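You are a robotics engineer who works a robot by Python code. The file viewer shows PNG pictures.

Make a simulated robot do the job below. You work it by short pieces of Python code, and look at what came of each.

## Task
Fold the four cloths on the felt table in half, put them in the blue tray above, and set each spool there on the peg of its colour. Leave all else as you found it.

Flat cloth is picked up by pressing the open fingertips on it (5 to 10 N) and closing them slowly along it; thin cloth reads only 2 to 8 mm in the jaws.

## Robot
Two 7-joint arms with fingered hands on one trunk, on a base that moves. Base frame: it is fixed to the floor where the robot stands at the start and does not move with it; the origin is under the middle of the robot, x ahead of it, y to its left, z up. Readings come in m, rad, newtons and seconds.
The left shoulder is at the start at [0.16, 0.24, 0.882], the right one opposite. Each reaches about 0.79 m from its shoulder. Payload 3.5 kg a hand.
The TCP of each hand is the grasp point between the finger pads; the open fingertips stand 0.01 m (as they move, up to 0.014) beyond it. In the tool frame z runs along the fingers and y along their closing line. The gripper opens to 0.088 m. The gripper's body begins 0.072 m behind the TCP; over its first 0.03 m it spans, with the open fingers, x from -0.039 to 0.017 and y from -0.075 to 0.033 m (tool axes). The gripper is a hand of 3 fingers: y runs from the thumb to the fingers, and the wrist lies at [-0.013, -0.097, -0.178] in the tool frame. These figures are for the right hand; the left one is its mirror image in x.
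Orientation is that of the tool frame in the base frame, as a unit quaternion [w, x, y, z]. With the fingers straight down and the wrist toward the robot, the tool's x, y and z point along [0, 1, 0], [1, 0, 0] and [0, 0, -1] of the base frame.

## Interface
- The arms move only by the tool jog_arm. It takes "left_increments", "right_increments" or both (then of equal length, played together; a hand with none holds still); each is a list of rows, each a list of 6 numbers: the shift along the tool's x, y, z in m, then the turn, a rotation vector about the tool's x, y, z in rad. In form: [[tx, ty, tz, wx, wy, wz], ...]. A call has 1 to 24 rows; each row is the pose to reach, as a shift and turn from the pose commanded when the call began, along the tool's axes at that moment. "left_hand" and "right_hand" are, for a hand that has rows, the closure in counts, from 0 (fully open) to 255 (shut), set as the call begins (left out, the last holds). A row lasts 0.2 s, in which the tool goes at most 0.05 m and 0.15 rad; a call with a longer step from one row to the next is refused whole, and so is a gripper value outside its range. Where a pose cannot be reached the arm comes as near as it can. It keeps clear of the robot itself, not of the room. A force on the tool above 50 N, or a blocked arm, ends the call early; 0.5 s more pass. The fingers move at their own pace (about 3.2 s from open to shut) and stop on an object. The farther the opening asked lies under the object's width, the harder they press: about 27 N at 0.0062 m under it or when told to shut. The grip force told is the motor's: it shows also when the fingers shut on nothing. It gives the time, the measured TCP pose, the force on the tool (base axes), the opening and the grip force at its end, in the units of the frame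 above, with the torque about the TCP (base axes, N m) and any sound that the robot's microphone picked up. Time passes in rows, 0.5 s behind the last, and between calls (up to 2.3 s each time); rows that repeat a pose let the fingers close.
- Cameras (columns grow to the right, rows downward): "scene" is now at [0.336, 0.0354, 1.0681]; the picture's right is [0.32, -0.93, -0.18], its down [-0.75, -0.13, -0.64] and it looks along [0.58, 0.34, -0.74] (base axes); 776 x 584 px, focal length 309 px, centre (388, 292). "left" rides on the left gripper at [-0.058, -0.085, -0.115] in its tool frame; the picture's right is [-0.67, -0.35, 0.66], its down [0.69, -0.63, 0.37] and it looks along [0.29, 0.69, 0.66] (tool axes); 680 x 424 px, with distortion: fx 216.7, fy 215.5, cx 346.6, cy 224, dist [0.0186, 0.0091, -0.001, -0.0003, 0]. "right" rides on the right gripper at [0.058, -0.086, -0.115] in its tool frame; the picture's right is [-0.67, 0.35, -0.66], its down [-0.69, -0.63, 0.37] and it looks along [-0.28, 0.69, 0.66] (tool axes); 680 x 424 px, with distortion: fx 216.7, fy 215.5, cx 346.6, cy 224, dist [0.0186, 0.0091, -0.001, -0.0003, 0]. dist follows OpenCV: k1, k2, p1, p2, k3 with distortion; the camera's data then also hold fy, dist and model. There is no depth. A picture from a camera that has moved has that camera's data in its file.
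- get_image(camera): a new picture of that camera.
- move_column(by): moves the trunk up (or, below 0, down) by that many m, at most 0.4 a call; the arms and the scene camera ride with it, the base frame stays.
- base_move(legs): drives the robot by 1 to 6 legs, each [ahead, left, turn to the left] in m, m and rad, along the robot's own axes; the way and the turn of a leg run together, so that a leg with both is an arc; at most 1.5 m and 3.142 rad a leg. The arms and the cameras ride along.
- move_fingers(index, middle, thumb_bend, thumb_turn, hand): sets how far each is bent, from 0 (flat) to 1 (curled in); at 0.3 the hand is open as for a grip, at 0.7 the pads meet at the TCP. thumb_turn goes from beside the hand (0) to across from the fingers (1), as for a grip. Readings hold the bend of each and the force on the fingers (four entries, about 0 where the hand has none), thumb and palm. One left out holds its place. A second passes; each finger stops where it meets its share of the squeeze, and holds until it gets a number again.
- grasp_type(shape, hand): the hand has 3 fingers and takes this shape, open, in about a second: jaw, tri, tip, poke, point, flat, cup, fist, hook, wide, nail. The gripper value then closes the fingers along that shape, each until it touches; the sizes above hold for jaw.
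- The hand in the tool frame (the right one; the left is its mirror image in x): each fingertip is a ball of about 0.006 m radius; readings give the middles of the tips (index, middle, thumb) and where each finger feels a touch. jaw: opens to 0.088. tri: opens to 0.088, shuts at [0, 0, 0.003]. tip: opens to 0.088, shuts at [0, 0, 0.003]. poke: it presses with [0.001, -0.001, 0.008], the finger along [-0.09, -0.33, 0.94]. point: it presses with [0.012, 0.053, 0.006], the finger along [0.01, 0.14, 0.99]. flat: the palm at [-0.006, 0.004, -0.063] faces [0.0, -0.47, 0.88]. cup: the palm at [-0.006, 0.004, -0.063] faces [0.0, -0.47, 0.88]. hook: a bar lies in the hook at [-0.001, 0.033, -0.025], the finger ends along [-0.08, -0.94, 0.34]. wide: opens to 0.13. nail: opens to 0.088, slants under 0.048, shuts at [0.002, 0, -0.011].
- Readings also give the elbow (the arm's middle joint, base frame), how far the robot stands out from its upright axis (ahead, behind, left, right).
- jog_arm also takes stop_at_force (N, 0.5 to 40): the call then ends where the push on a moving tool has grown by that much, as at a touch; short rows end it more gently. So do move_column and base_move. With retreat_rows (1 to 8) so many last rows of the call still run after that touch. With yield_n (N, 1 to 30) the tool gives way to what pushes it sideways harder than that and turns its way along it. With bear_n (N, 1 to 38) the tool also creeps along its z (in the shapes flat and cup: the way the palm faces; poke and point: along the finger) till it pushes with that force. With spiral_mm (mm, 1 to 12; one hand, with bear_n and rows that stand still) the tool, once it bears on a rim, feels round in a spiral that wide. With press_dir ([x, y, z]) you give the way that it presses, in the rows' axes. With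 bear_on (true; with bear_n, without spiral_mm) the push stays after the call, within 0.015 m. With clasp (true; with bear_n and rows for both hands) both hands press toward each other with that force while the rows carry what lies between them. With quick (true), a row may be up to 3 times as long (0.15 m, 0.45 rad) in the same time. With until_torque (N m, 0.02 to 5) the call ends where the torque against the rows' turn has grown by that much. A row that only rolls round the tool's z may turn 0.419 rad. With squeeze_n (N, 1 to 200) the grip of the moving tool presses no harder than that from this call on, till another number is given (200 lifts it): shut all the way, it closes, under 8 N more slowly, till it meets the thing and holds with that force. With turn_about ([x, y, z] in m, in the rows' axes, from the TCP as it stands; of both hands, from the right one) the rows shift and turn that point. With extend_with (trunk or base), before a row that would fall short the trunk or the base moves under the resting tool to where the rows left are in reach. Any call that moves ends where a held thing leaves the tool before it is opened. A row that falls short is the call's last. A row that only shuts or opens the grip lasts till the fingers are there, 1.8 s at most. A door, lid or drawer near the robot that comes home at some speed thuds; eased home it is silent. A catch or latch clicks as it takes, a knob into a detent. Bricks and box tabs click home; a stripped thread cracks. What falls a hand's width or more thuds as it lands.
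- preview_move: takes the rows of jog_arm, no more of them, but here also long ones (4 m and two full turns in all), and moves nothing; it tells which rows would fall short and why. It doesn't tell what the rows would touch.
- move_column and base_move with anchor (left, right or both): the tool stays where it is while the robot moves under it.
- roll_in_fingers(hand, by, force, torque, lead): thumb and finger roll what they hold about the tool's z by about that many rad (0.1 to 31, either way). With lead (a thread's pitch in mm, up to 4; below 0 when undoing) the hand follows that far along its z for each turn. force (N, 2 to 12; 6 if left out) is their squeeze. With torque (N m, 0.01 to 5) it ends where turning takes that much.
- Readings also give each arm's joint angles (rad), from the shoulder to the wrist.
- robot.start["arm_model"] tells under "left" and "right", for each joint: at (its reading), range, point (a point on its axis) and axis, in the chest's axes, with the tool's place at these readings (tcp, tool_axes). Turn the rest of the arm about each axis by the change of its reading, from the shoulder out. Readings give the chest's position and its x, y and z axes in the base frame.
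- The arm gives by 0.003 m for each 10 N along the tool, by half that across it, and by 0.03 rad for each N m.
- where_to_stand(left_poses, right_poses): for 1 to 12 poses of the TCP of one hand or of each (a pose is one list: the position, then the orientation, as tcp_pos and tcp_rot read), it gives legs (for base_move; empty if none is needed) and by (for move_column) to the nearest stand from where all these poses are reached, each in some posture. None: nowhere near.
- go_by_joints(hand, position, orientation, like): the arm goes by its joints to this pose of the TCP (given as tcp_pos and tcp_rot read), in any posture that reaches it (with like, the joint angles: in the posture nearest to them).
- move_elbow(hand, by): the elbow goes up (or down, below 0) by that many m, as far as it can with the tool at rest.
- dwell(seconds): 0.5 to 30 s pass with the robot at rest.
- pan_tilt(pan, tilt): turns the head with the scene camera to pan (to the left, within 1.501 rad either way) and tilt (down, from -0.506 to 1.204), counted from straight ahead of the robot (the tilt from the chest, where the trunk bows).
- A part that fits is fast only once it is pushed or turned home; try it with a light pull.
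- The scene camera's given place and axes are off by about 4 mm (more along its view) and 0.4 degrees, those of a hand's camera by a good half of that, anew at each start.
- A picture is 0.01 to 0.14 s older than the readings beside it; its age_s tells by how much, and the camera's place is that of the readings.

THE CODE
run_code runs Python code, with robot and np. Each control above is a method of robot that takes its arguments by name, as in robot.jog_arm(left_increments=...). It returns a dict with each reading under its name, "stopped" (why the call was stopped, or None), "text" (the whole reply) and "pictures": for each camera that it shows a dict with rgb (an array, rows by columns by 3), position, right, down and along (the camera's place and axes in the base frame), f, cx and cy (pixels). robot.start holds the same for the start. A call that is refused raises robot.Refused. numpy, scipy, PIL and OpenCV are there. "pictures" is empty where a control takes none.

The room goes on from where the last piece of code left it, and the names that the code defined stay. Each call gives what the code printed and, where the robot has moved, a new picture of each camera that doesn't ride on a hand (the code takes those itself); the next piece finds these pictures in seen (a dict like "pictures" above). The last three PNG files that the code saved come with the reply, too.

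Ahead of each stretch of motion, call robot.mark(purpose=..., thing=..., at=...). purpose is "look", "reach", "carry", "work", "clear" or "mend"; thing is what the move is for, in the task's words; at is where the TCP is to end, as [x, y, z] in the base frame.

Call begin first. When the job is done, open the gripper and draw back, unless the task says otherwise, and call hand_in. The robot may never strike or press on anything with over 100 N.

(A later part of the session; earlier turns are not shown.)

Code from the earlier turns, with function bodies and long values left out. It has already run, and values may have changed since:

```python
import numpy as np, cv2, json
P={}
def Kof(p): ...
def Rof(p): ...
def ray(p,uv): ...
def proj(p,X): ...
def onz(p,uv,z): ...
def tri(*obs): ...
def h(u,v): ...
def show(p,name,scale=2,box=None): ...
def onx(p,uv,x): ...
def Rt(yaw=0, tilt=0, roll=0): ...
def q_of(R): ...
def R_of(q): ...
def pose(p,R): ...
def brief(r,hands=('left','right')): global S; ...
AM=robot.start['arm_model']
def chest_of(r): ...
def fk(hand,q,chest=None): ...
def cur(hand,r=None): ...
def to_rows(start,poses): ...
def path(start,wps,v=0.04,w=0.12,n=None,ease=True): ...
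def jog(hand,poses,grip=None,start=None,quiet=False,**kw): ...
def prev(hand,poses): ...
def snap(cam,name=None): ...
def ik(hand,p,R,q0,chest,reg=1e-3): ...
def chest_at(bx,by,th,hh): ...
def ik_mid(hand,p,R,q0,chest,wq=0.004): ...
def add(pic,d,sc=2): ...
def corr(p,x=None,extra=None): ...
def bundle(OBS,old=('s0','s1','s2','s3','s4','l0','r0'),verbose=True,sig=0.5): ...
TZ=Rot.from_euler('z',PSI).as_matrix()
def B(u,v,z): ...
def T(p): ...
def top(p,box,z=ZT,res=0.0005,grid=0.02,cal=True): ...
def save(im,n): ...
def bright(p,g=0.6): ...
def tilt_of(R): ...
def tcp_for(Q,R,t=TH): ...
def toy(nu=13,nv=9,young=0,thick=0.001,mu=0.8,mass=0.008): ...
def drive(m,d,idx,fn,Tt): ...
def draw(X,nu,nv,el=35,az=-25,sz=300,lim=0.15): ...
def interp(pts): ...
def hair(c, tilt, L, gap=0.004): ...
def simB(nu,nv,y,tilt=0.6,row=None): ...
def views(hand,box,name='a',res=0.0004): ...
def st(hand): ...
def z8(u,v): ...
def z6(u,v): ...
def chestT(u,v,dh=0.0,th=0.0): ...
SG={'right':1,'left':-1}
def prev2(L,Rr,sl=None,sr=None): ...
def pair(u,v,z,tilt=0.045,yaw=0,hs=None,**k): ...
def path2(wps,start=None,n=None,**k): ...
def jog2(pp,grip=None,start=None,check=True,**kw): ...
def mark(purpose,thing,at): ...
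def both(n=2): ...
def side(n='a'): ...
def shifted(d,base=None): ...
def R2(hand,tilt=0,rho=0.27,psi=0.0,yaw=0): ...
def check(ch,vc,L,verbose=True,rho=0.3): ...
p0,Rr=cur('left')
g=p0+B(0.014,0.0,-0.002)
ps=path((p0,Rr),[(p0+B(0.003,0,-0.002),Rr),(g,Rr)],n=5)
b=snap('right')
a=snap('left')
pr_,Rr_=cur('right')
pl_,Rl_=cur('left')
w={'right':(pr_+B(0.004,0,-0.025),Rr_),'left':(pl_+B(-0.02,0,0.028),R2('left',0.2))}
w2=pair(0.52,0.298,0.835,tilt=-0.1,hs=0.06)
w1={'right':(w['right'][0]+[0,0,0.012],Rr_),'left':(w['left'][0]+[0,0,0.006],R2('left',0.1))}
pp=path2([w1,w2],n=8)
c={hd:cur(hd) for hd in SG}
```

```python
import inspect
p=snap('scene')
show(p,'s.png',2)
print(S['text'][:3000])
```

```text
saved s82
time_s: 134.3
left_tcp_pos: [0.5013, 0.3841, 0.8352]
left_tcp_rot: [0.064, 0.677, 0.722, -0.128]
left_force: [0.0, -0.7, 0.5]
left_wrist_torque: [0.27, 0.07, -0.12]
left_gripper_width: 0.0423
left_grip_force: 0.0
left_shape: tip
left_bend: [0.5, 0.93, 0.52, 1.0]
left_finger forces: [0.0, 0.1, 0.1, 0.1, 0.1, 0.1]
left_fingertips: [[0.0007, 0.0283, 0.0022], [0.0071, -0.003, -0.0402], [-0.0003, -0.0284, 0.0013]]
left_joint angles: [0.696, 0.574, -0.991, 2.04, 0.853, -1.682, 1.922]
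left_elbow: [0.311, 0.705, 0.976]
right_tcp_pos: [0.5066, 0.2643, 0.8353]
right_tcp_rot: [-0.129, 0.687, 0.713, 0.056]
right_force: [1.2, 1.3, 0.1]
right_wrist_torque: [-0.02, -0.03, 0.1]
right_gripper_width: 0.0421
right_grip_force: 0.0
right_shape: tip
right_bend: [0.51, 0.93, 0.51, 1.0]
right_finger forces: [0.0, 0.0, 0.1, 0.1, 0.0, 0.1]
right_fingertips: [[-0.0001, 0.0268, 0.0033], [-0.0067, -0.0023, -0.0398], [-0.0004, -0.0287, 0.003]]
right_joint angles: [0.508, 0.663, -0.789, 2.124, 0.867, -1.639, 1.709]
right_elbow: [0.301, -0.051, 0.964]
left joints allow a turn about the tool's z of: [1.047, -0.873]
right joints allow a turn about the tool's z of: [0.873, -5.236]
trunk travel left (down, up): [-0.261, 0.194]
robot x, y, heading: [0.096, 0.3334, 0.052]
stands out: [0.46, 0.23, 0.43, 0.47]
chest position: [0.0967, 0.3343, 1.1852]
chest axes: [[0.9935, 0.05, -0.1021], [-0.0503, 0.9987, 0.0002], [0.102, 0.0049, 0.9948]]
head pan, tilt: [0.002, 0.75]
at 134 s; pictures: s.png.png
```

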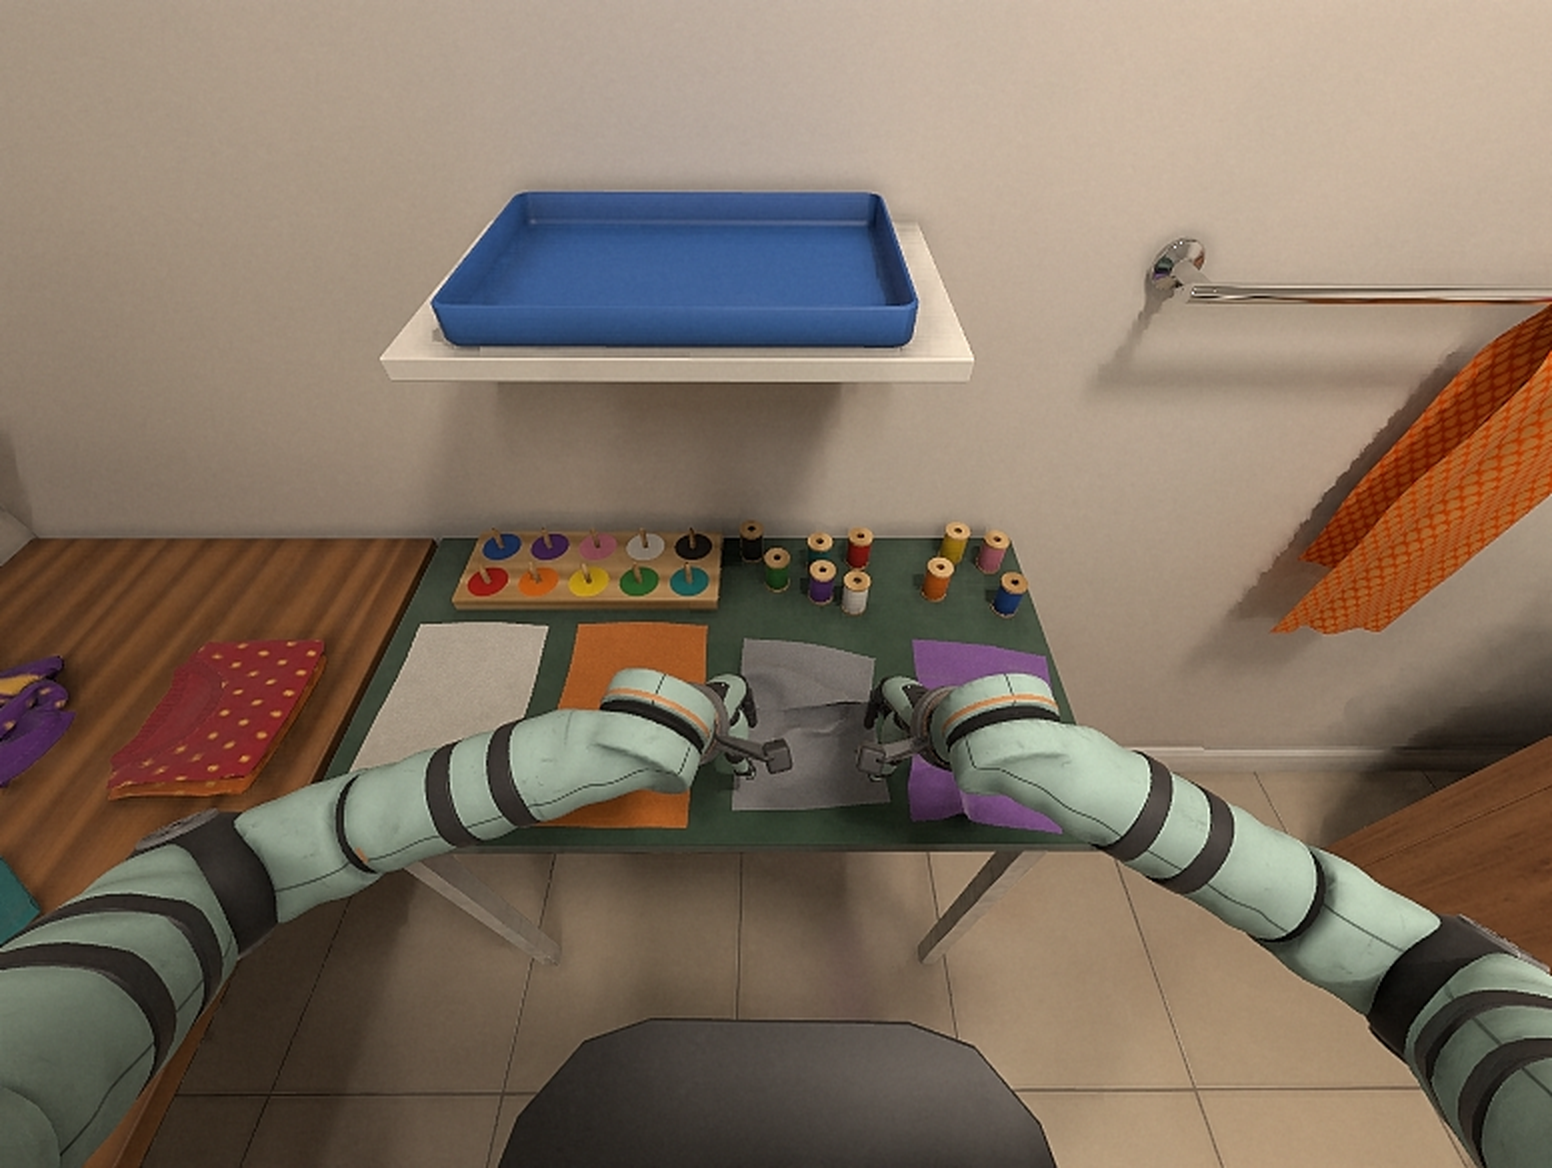

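```python
pl=snap('left');pr=snap('right')
box=(0.40,0.74,0.16,0.44)
a=top(P['s82'],box);b=top(pl,box);c=top(pr,box)
save(np.clip(255*(np.hstack([a,b,c])/255.)**0.7,0,255).astype('u1'),'a')
show(np.vstack([bright(pl),bright(pr)]),'b',2)
```

```text
saved l83
saved r84
at 134 s; pictures: a.png, b.png
```

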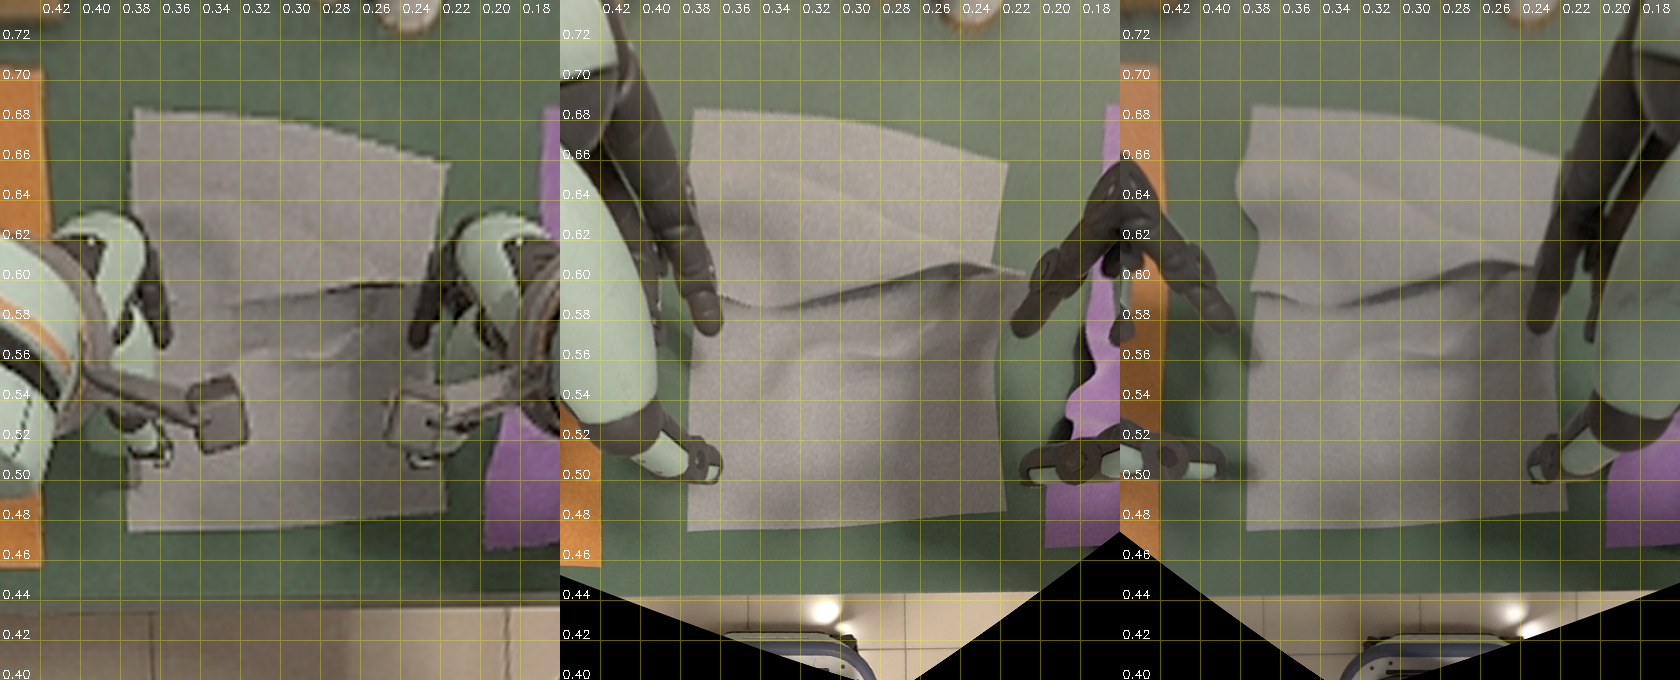

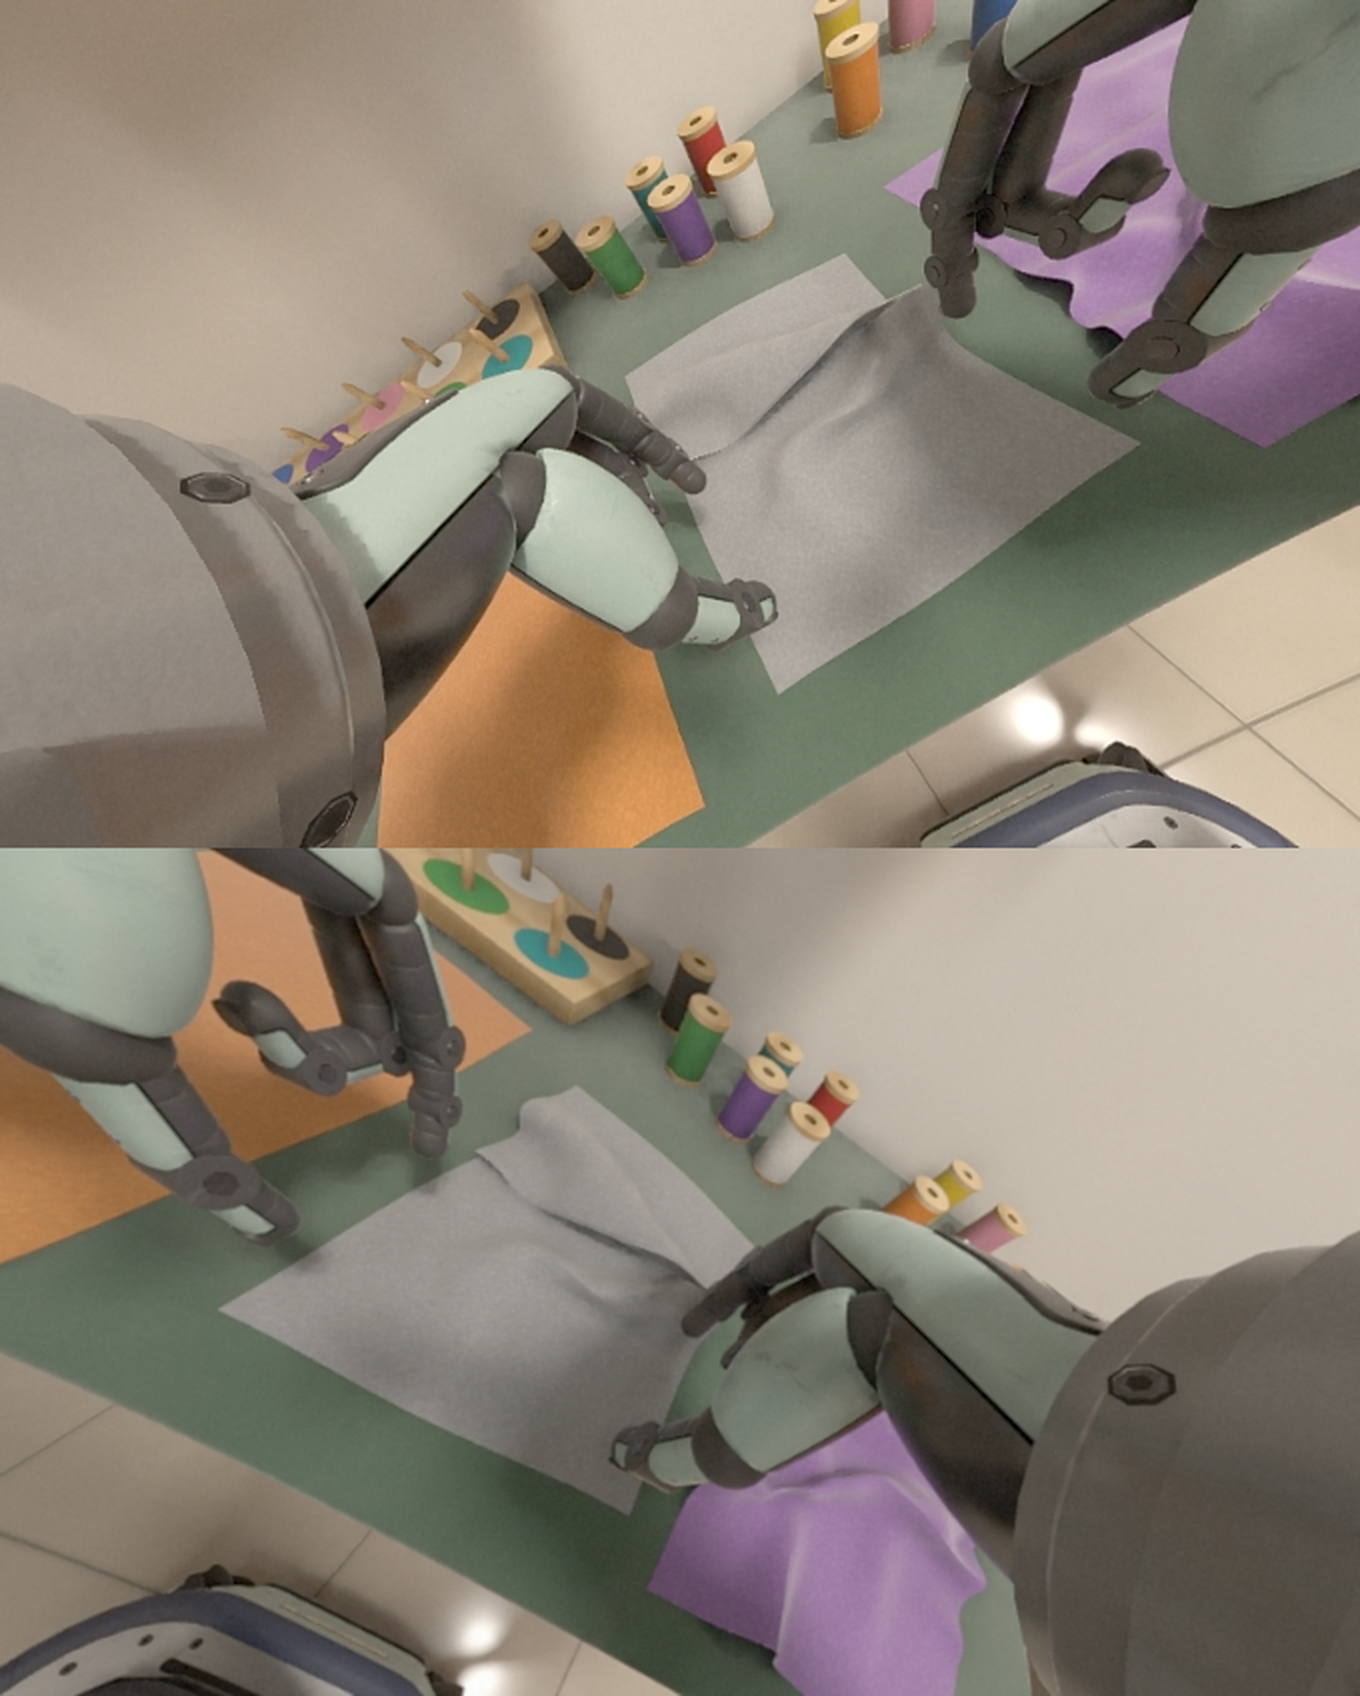

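```python
L=[((0.49,0.792),-0.1),((0.43,0.792),-0.1),((0.432,0.772),0.5),((0.437,0.760),1.0),((0.430,0.778),1.0),((0.40,0.86),0.7),((0.39,0.93),0.4),((0.36,0.87),0.2),((0.45,0.88),-0.2),((0.52,0.80),-0.5)]
for dh in (0,-0.08):
  for ub in (0.0,0.03,0.06,0.09):
    print(dh,ub,check(chestT(ub,0.328,dh),0.298,L,verbose=False,rho=0.27))
check(chestT(0.03,0.328,0),0.298,L,rho=0.27)
LT=[((0.50,1.0),0.7),((0.52,1.33),0.7),((0.80,1.33),0.6),((0.80,1.29),0.6),((0.72,1.21),0.5)]
for ub in (0.03,0.06,0.11):
    print(ub,check(chestT(ub,0.328,0),0.34,LT,verbose=(ub==0.03),rho=0.27))
print(AM['left']['range'])
```

```text
0 0.0 0.057
0 0.03 0.0
0 0.06 -0.015
0 0.09 -0.03
-0.08 0.0 -0.025
-0.08 0.03 -0.046
-0.08 0.06 -0.064
-0.08 0.09 -0.077
  right (0.49, 0.792) -0.1 [ 0.53  0.55 -0.75  1.83  0.79 -1.43  1.48] 0.0 0.69 elbow [ 0.23 -0.04  0.95] wrist [0.41 0.18 0.97]
  right (0.43, 0.792) -0.1 [ 0.38  0.56 -0.75  2.03  0.72 -1.53  1.55] 0.0 0.48 elbow [ 0.18 -0.05  0.93] wrist [0.35 0.18 0.97]
  right (0.432, 0.772) 0.5 [ 0.14  0.56 -0.9   1.96 -0.45 -0.96  1.75] 0.0001 0.56 elbow [ 0.1  -0.05  0.91] wrist [0.27 0.18 0.87]
  right (0.437, 0.76) 1.0 [ 0.2   0.52 -1.11  1.58 -1.35 -1.15  2.6 ] 0.0002 0.4 elbow [ 0.12 -0.04  0.91] wrist [0.24 0.18 0.77]
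  right (0.43, 0.778) 1.0 [ 0.13  0.52 -1.05  1.67 -1.38 -1.07  2.51] 0.0001 0.49 elbow [ 0.1  -0.04  0.91] wrist [0.24 0.18 0.79]
  right (0.4, 0.86) 0.7 [ 0.09  0.66 -0.98  2.24 -0.61 -1.13  1.83] 0.0001 0.27 elbow [ 0.09 -0.08  0.93] wrist [0.22 0.18 0.93]
  right (0.39, 0.93) 0.4 [-0.13  0.07 -0.51  2.51  0.17 -1.44  0.85] 0.0015 0.0 elbow [0.02 0.08 0.88] wrist [0.24 0.18 1.05]
  right (0.36, 0.87) 0.2 [-0.16  0.19 -0.56  2.45  0.26 -1.53  1.04] 0.0001 0.06 elbow [0.01 0.04 0.89] wrist [0.23 0.18 1.02]
  right (0.45, 0.88) -0.2 [ 0.46  0.37 -0.45  2.09  1.12 -2.09  1.6 ] 0.0001 0.42 elbow [0.21 0.   0.92] wrist [0.39 0.18 1.06]
  right (0.52, 0.8) -0.5 [ 0.72  0.37 -0.54  1.42  1.27 -1.81  1.37] 0.0 0.77 elbow [0.28 0.02 0.96] wrist [0.52 0.18 0.99]
  left (0.49, 0.792) -0.1 [ 0.59  0.4  -0.8   1.74  0.73 -1.5   1.56] 0.0 0.77 elbow [0.24 0.65 0.94] wrist [0.41 0.42 0.97]
  left (0.43, 0.792) -0.1 [ 0.44  0.4  -0.82  1.95  0.66 -1.62  1.64] 0.0 0.57 elbow [0.2  0.66 0.92] wrist [0.35 0.42 0.97]
  left (0.432, 0.772) 0.5 [ 0.27  0.45 -1.06  1.88 -0.42 -1.14  1.87] 0.0001 0.64 elbow [0.14 0.67 0.91] wrist [0.27 0.42 0.87]
  left (0.437, 0.76) 1.0 [ 0.27  0.38 -1.2   1.49 -1.26 -1.23  2.54] 0.0001 0.46 elbow [0.14 0.65 0.9 ] wrist [0.24 0.42 0.77]
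  left (0.43, 0.778) 1.0 [ 0.2   0.38 -1.12  1.59 -1.32 -1.15  2.44] 0.0001 0.56 elbow [0.12 0.65 0.89] wrist [0.24 0.42 0.79]
  left (0.4, 0.86) 0.7 [ 0.15  0.46 -1.05  2.15 -0.61 -1.21  1.77] 0.0001 0.36 elbow [0.1  0.68 0.9 ] wrist [0.22 0.42 0.93]
  left (0.39, 0.93) 0.4 [ 0.16  0.24 -0.82  2.43  0.09 -1.69  1.39] 0.0001 0.09 elbow [0.11 0.62 0.88] wrist [0.24 0.42 1.05]
  left (0.36, 0.87) 0.2 [ 0.06  0.24 -0.81  2.36  0.17 -1.69  1.4 ] 0.0001 0.15 elbow [0.08 0.62 0.88] wrist [0.23 0.42 1.02]
  left (0.45, 0.88) -0.2 [ 0.57  0.3  -0.6   2.01  1.06 -2.08  1.73] 0.0001 0.5 elbow [0.24 0.62 0.93] wrist [0.39 0.42 1.06]
  left (0.52, 0.8) -0.5 [ 0.81  0.29 -0.65  1.34  1.24 -1.75  1.45] 0.0 0.69 elbow [0.3  0.6  0.97] wrist [0.52 0.42 0.99]
  right (0.5, 1.0) 0.7 [ 0.47  0.41 -0.7   2.28  0.05 -1.44  1.44] 0.0001 0.24 elbow [ 0.21 -0.    0.92] wrist [0.32 0.22 1.07]
  right (0.52, 1.33) 0.7 [ 1.53  0.66 -0.47  2.09  1.32 -2.21  1.92] 0.0002 0.42 elbow [0.38 0.01 1.21] wrist [0.34 0.22 1.4 ]
  right (0.8, 1.33) 0.6 [ 1.94  0.33 -0.67  0.36  1.07 -0.9   0.71] 0.0011 0.32 elbow [0.37 0.14 1.3 ] wrist [0.62 0.22 1.41]
  right (0.8, 1.29) 0.6 [ 1.8   0.4  -0.7   0.62  0.99 -0.94  0.88] 0.0 0.58 elbow [0.39 0.11 1.26] wrist [0.63 0.22 1.37]
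  right (0.72, 1.21) 0.5 [ 1.49  0.58 -0.71  1.34  0.97 -1.33  1.34] 0.0 0.99 elbow [0.39 0.03 1.18] wrist [0.55 0.22 1.31]
  left (0.5, 1.0) 0.7 [ 0.42  0.46 -0.64  2.32  0.09 -1.39  1.4 ] 0.0001 0.2 elbow [0.19 0.68 0.93] wrist [0.32 0.46 1.07]
  left (0.52, 1.33) 0.7 [ 1.53  0.82 -0.5   2.13  1.36 -2.07  1.9 ] 0.0002 0.38 elbow [0.36 0.69 1.23] wrist [0.34 0.46 1.4 ]
  left (0.8, 1.33) 0.6 [ 1.89  0.41 -0.67  0.48  1.1  -0.94  0.73] 0.0005 0.44 elbow [0.38 0.54 1.29] wrist [0.62 0.46 1.41]
  left (0.8, 1.29) 0.6 [ 1.76  0.46 -0.7   0.69  1.02 -0.96  0.87] 0.0 0.66 elbow [0.39 0.57 1.26] wrist [0.63 0.46 1.37]
  left (0.72, 1.21) 0.5 [ 1.46  0.65 -0.7   1.38  1.01 -1.31  1.31] 0.0 1.05 elbow [0.38 0.65 1.18] wrist [0.55 0.46 1.31]
0.03 0.198
0.06 0.108
0.11 -0.012
[[-1.15192, 2.96706], [-0.40143, 2.56563], [-2.56563, 2.56563], [0.03491, 2.51327], [-2.86234, 2.86234], [-2.86234, 2.86234], [-3.00197, 3.00197]]
at 134 s; pictures: none, as the robot has not moved
```

```python
def tipT(hd,i=0,r=None):
    r=r or S
    p,R=cur(hd,r); return T(p+R@np.array(r[hd+'_fingertips'][i]))
def at_tip(hd,uvz,R,t):
    return (B(*uvz)-R@np.array(t),R)
IX=np.array([0,0.028,0.0027])
tg={'left':(0.515,0.357),'right':(0.524,0.238)}
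w1={hd:at_tip(hd,(tg[hd][0],tg[hd][1],0.793),R2(hd,-0.1),IX) for hd in SG}
mark('reach','grey cloth',w1['right'][0])
r=brief(robot.base_move(legs=[[-0.09,0,0]],anchor='both'))
print(T([*r['robot x, y, heading'][:2],0]))
pp=path2([w1],v=0.025)
for hd in SG: pp[hd].append(pp[hd][-1])
r=jog2(pp)
for hd in SG: print(hd,tipT(hd,0),tipT(hd,2))
side('a')
```

```text
t 136.6 stopped None base [0.005, 0.3327, 0.05] chest [0.009, 0.3298, 1.1844]
  left pos [0.5024, 0.3834, 0.8348] rot [0.064, 0.677, 0.722, -0.129] F [-0.8, -0.1, 0.8] w 0.0423 gf 0.1 elbow [0.262, 0.681, 1.002]
    q [0.85, 0.534, -0.949, 1.719, 0.918, -1.464, 1.705] ff [0.0, 0.0, 0.0, 0.0, 0.1, 0.1] tips [[0.0007, 0.0283, 0.0022], [0.0071, -0.003, -0.0402], [-0.0003, -0.0284, 0.0013]]
  right pos [0.5085, 0.2639, 0.8345] rot [-0.13, 0.687, 0.713, 0.055] F [0.2, 1.4, -2.1] w 0.0421 gf 0.0 elbow [0.259, -0.028, 0.982]
    q [0.684, 0.602, -0.749, 1.794, 0.944, -1.482, 1.511] ff [0.0, 0.0, 0.0, 0.0, 0.0, 0.1] tips [[-0.0001, 0.0268, 0.0033], [-0.0067, -0.0023, -0.0398], [-0.0004, -0.0287, 0.003]]
[0.022 0.332 0.   ]
t 137.7 stopped None base [0.0053, 0.3327, 0.05] chest [0.0096, 0.3298, 1.1844]
  left pos [0.4682, 0.3819, 0.7981] rot [0.064, 0.677, 0.722, -0.127] F [-1.1, 0.9, 0.4] w 0.0423 gf 0.1 elbow [0.237, 0.685, 0.979]
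    q [0.747, 0.529, -0.993, 1.772, 0.792, -1.436, 1.745] ff [0.0, 0.1, 0.0, 0.1, 0.1, 0.0] tips [[0.0007, 0.0283, 0.0022], [0.0071, -0.003, -0.0402], [-0.0003, -0.0284, 0.0013]]
  right pos [0.4837, 0.262, 0.7983] rot [-0.13, 0.687, 0.713, 0.055] F [1.3, 0.0, -0.7] w 0.0421 gf 0.0 elbow [0.235, -0.033, 0.964]
    q [0.59, 0.597, -0.784, 1.813, 0.829, -1.408, 1.51] ff [0.1, 0.0, 0.1, 0.0, 0.1, 0.0] tips [[-0.0001, 0.0268, 0.0033], [-0.0067, -0.0023, -0.0398], [-0.0004, -0.0287, 0.003]]
  > left joints allow a turn about the tool's z of: [0.873, -1.396]
  > right joints allow a turn about the tool's z of: [1.396, -4.887]
  bend [0.5, 0.93, 0.52, 1.0] T [0.4871 0.3575 0.7981] Fm None tq [0.09, -0.14, -0.09] tilt/roll/yaw [-0.097 -0.268  0.   ]
  bend [0.51, 0.93, 0.51, 1.0] T [0.4964 0.237  0.7983] Fm None tq [0.02, -0.04, 0.2] tilt/roll/yaw [-0.1    0.264 -0.   ]
right [0.5228 0.2378 0.7924] [0.4676 0.2374 0.7982]
left [0.515  0.3576 0.7931] [0.4587 0.3569 0.7997]
saved l85
saved r86
at 138 s; pictures: scene, a.png
```

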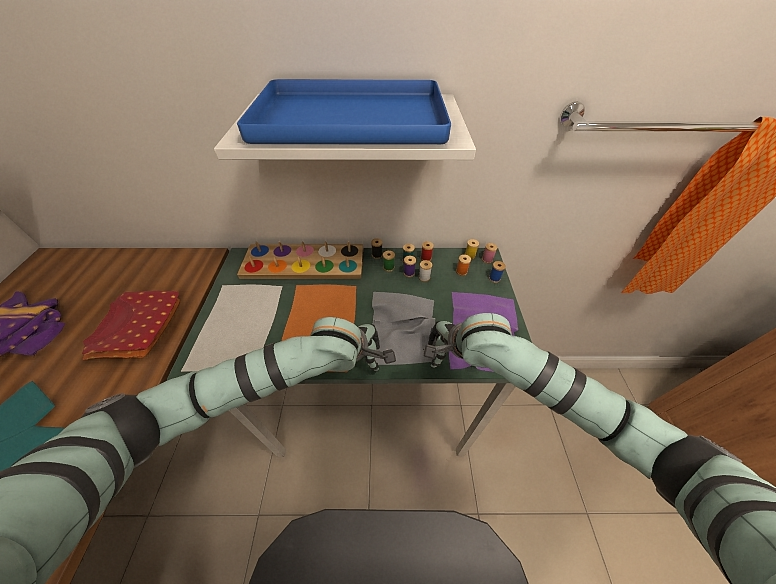

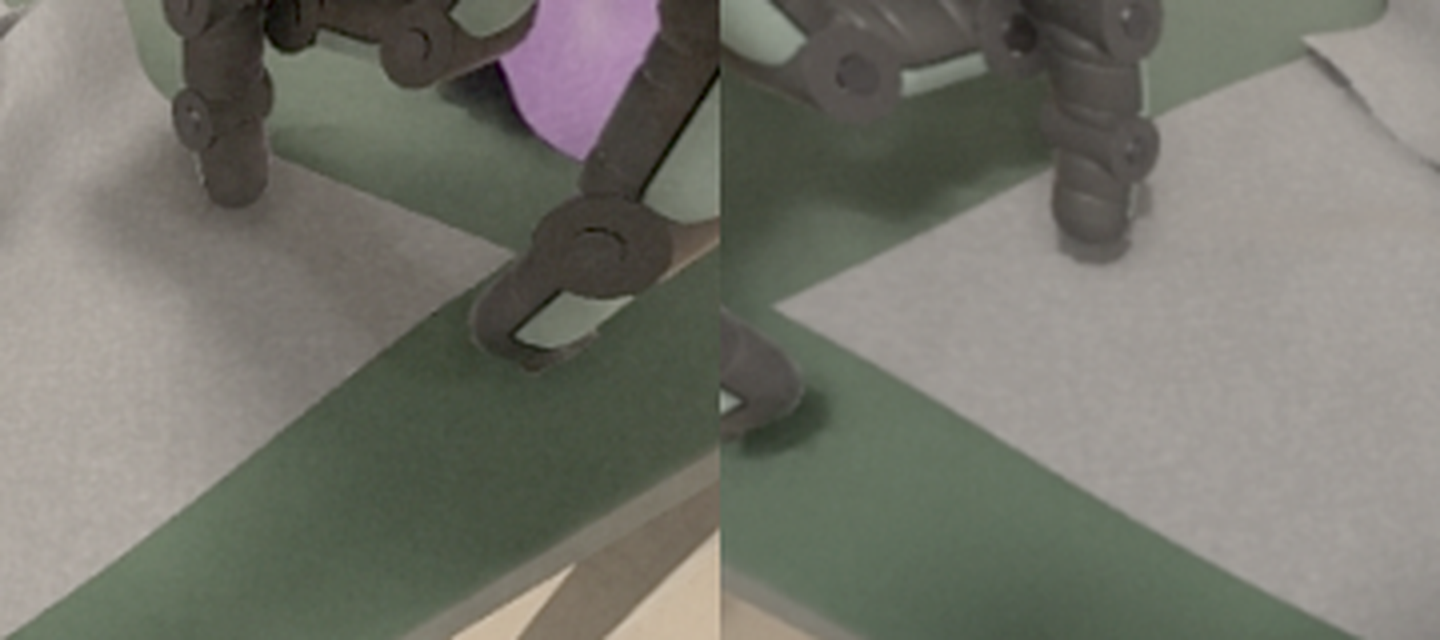

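```python
c0={hd:cur(hd) for hd in SG}
dd={'left':-0.060,'right':-0.068}
pp={}
for hd in SG:
    p,R=c0[hd]; p=p+B(0,0,-0.003)
    rows=[(p,R)]*3
    n=11
    for i in range(1,n+1):
        u=i/n; u=0.6*u+0.4*(0.5-0.5*np.cos(np.pi*u))
        rows.append((p+B(dd[hd]*u,0,0),R))
    pp[hd]=rows
mark('work','grey cloth',pp['right'][-1][0])
r=jog2(pp,bear_n=4)
for hd in SG: print(hd,tipT(hd,0),tipT(hd,2))
pl,pr=both()
box=(0.38,0.72,0.16,0.44)
save(np.clip(255*(np.hstack([top(pl,box),top(pr,box)])/255.)**0.7,0,255).astype('u1'),'b')
```

```text
t 141.0 stopped None base [0.0053, 0.3327, 0.05] chest [0.0089, 0.3298, 1.1844]
  left pos [0.4082, 0.3783, 0.7923] rot [0.064, 0.677, 0.722, -0.127] F [-0.2, 0.8, 0.9] w 0.0428 gf 0.0 elbow [0.204, 0.695, 0.957]
    q [0.62, 0.541, -1.019, 1.957, 0.712, -1.559, 1.852] ff [0.1, 0.1, 0.0, 0.0, 0.0, 0.0] tips [[-0.0004, 0.0258, 0.003], [0.0071, -0.003, -0.0402], [0.0001, -0.0291, 0.0024]]
  right pos [0.416, 0.2595, 0.793] rot [-0.128, 0.687, 0.713, 0.057] F [3.9, 0.6, 3.1] w 0.0444 gf 0.2 elbow [0.191, -0.05, 0.946]
    q [0.431, 0.623, -0.806, 2.035, 0.726, -1.501, 1.614] ff [0.4, 0.0, 0.1, 0.0, 0.1, 0.0] tips [[0.0007, 0.0284, 0.0031], [-0.0067, -0.0023, -0.0398], [-0.0004, -0.0287, 0.003]]
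  > right_touch: [[-0.0037, 0.0303, 0.0091], -, -]
  > left joints allow a turn about the tool's z of: [1.047, -1.047]
  > right joints allow a turn about the tool's z of: [1.047, -0.873]
  bend [0.52, 0.93, 0.5, 1.0] T [0.427  0.357  0.7923] Fm None tq [0.18, -0.01, -0.08] tilt/roll/yaw [-0.097 -0.268  0.   ]
  bend [0.49, 0.93, 0.5, 1.0] T [0.4287 0.238  0.793 ] Fm None tq [0.1, -0.24, 0.01] tilt/roll/yaw [-0.095  0.264 -0.001]
right [0.4567 0.2394 0.7875] [0.3998 0.2384 0.7927]
left [0.4524 0.3558 0.787 ] [0.3978 0.3565 0.7928]
saved l87
saved r88
at 141 s; pictures: scene, a.png, b.png
```

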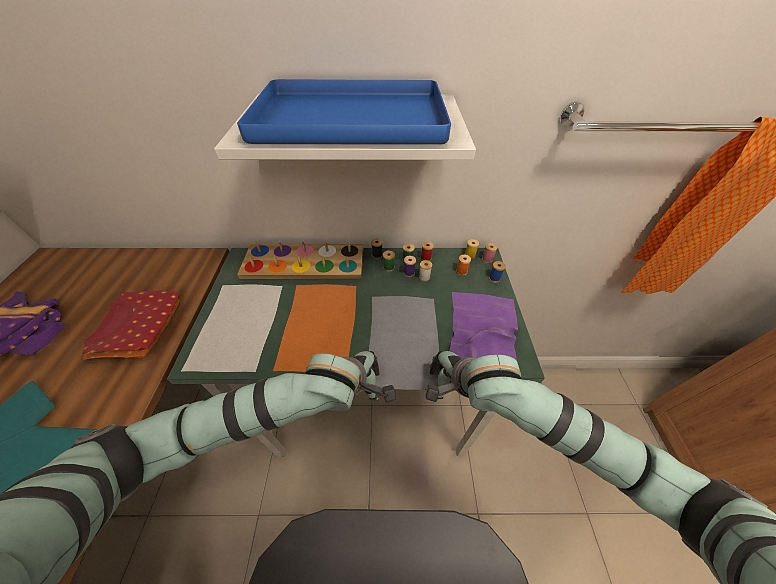

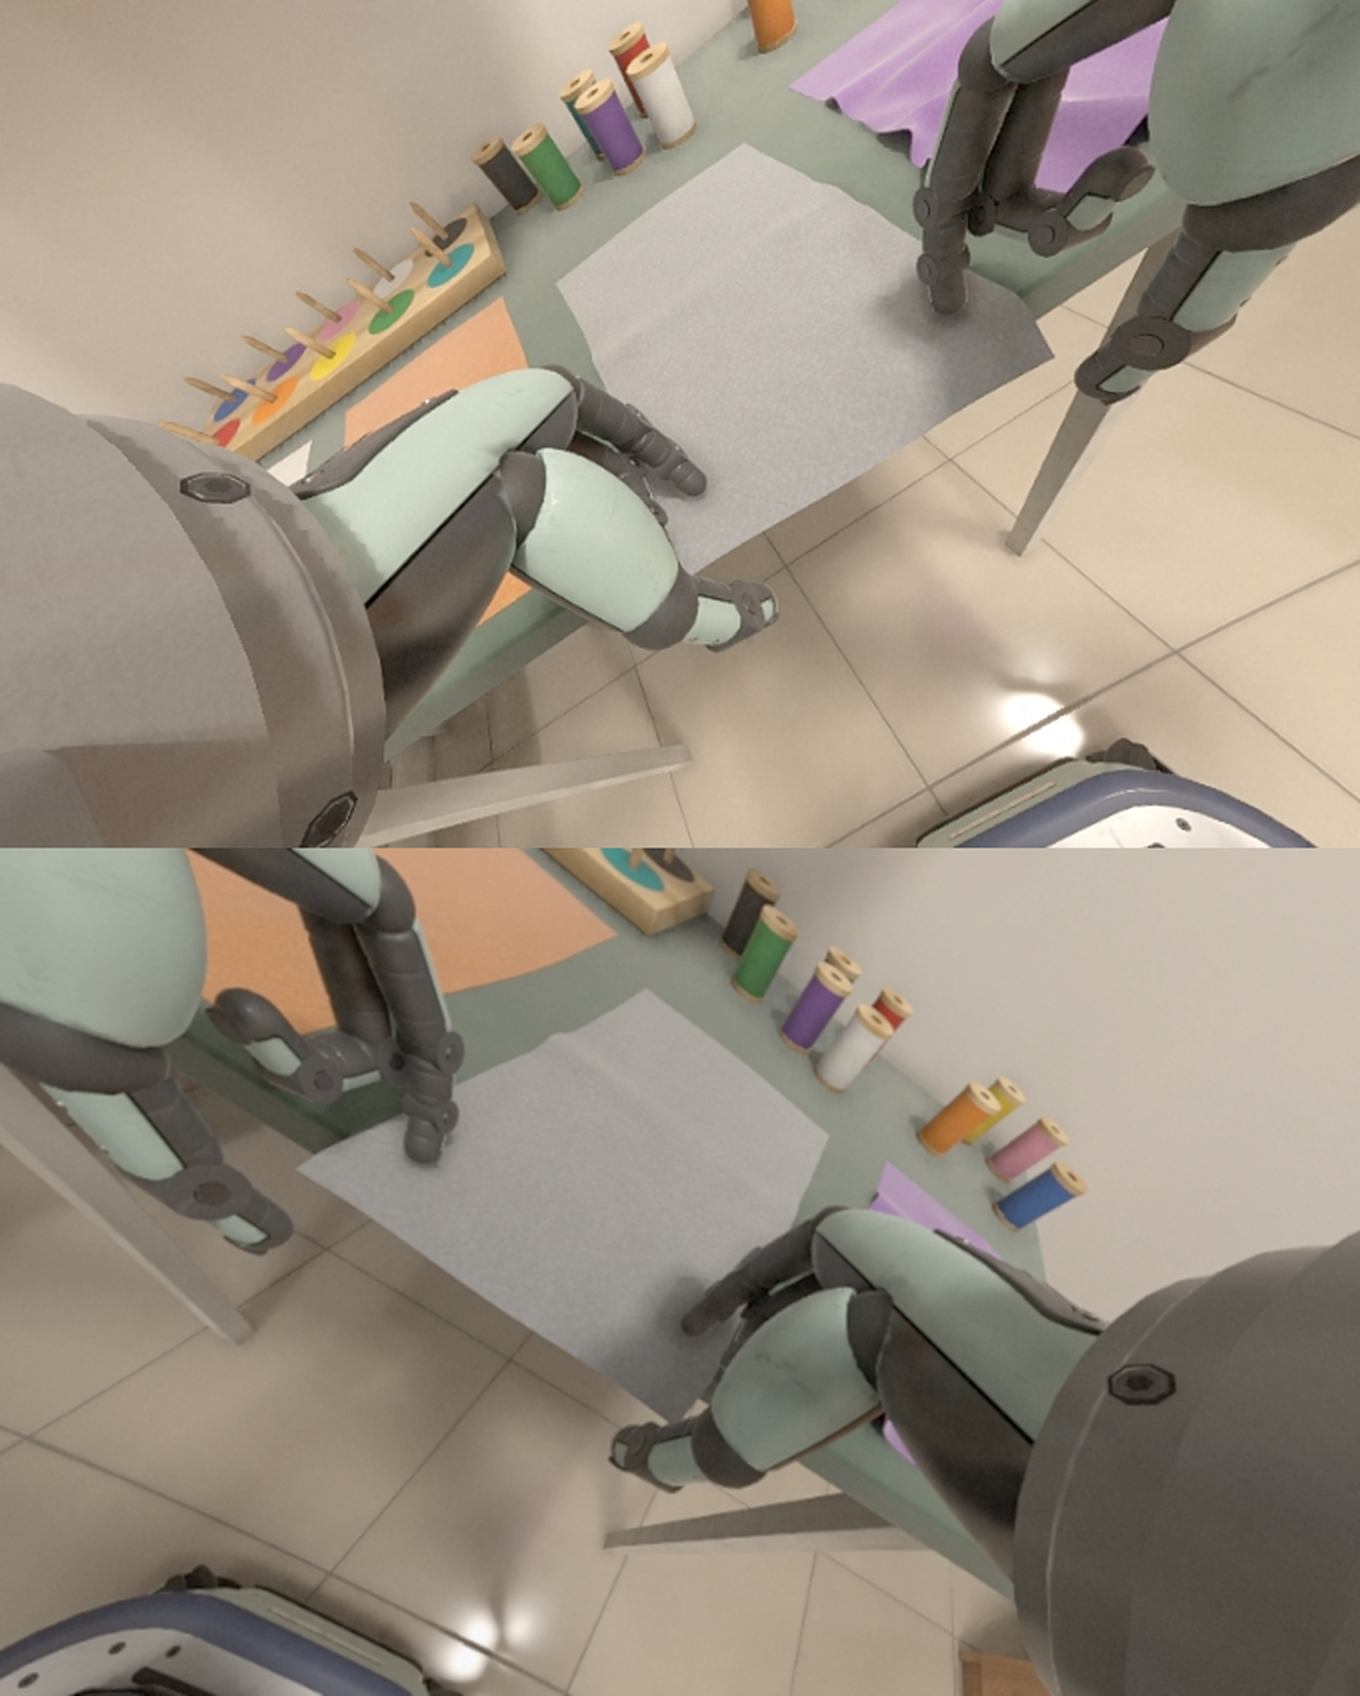

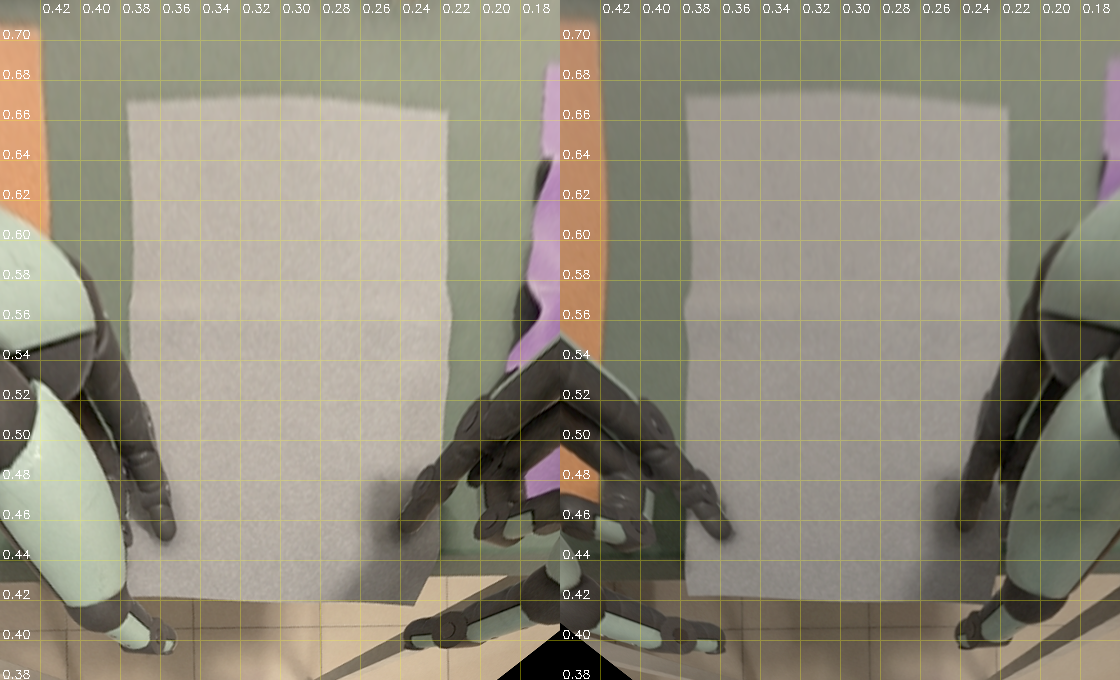

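```python
def onv(p,uv,v):
    o,d=ray(p,uv); o=T(o); d=TZ.T@d; return o+d*(v-o[1])/d[1]
def onu(p,uv,u):
    o,d=ray(p,uv); o=T(o); d=TZ.T@d; return o+d*(u-o[0])/d[0]
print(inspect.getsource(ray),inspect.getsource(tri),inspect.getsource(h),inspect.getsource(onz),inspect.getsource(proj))
show(np.hstack([bright(pl)[110:210,440:560],bright(pr)[110:210,120:240]]),'a',7)
show(np.hstack([bright(pl)[230:330,290:410],bright(pr)[230:330,300:420]]),'b',7)
```

```text
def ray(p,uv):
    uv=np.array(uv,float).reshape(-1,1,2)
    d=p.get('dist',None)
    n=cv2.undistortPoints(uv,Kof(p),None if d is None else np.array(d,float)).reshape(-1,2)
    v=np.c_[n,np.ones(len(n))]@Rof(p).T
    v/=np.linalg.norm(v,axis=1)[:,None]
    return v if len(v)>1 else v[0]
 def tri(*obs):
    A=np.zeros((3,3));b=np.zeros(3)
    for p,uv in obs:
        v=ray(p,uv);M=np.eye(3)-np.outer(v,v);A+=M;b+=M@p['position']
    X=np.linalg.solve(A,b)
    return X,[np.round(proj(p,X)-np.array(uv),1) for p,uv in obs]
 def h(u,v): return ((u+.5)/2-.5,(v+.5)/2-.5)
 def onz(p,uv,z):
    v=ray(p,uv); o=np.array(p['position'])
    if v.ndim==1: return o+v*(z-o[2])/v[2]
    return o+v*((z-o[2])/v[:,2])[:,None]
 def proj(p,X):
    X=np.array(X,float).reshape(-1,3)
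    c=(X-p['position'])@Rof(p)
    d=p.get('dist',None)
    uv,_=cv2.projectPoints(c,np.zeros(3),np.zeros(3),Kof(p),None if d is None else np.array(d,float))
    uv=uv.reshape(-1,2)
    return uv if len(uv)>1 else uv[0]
at 141 s; pictures: a.png, b.png
```

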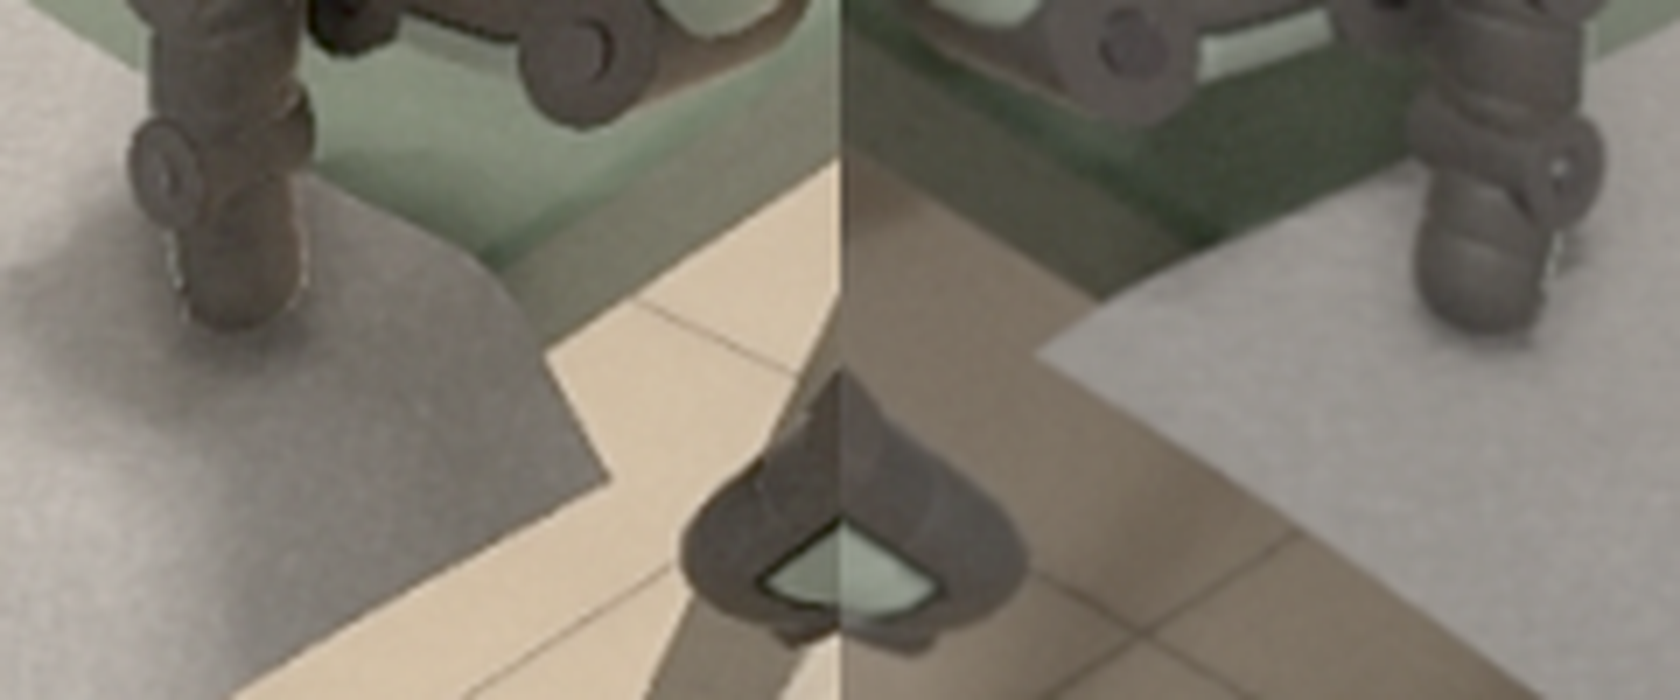

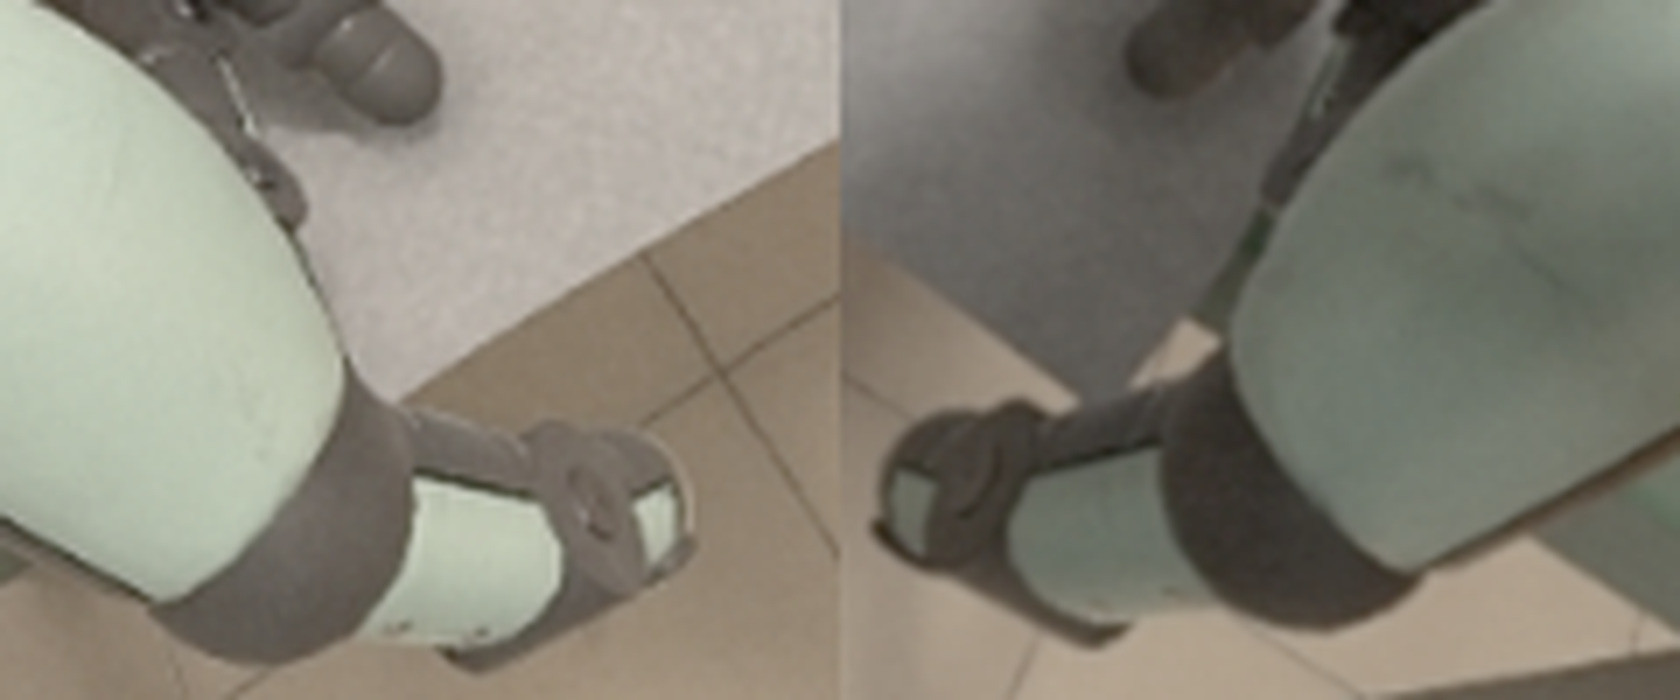

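```python
def onax(p,uv,ax,val):
    pc=corr(p); o=T(pc['position']); d=TZ.T@ray(pc,uv); return np.round(o+d*(val-o[ax])/d[ax],4)
def triT(*obs):
    X,e=tri(*[(corr(p),uv) for p,uv in obs]); return np.round(T(X),4),e
def px(x,y,x0,y0,s): return (x0+(x+.5)/s-.5,y0+(y+.5)/s-.5)
cR=px(611,481,440,110,7); cL=px(1033-840,353,120,110,7)
print('right corner',onax(pl,cR,1,0.219),triT((pl,cR),(pr,px(1108-840,418,300,230,7))))
print('left corner',onax(pr,cL,1,0.377),triT((pr,cL),(pl,px(385,412,290,230,7))))
print('top edge',onax(pl,px(560,222,440,110,7),2,0.778),onax(pr,px(1100-840,172,120,110,7),2,0.778))
print('face top',onax(pl,px(560,240,440,110,7),2,0.776))
for u in (0.440,0.444):
  print('bottom edge',u,onax(pl,px(700,252,440,110,7),0,u),onax(pr,px(1000-840,240,120,110,7),0,u))
print('cam',T(pl['position']),T(pr['position']))
```

```text
right corner [0.4263 0.219  0.7581] (array([0.4262, 0.2197, 0.7593]), [array([-0.4, -0.4]), array([-0.2,  0.4])])
left corner [0.4228 0.377  0.7783] (array([0.4217, 0.3756, 0.78  ]), [array([-0.4,  0.4]), array([-0.3, -0.4])])
top edge [0.4444 0.2118 0.778 ] [0.4432 0.3908 0.778 ]
face top [0.4438 0.2119 0.776 ]
bottom edge 0.44 [0.44   0.1971 0.7644] [0.44   0.4034 0.7605]
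bottom edge 0.444 [0.444  0.1908 0.7569] [0.444  0.41   0.7528]
cam [0.3543 0.3314 0.9254] [0.3552 0.2639 0.9266]
at 141 s; pictures: none, as the robot has not moved
```

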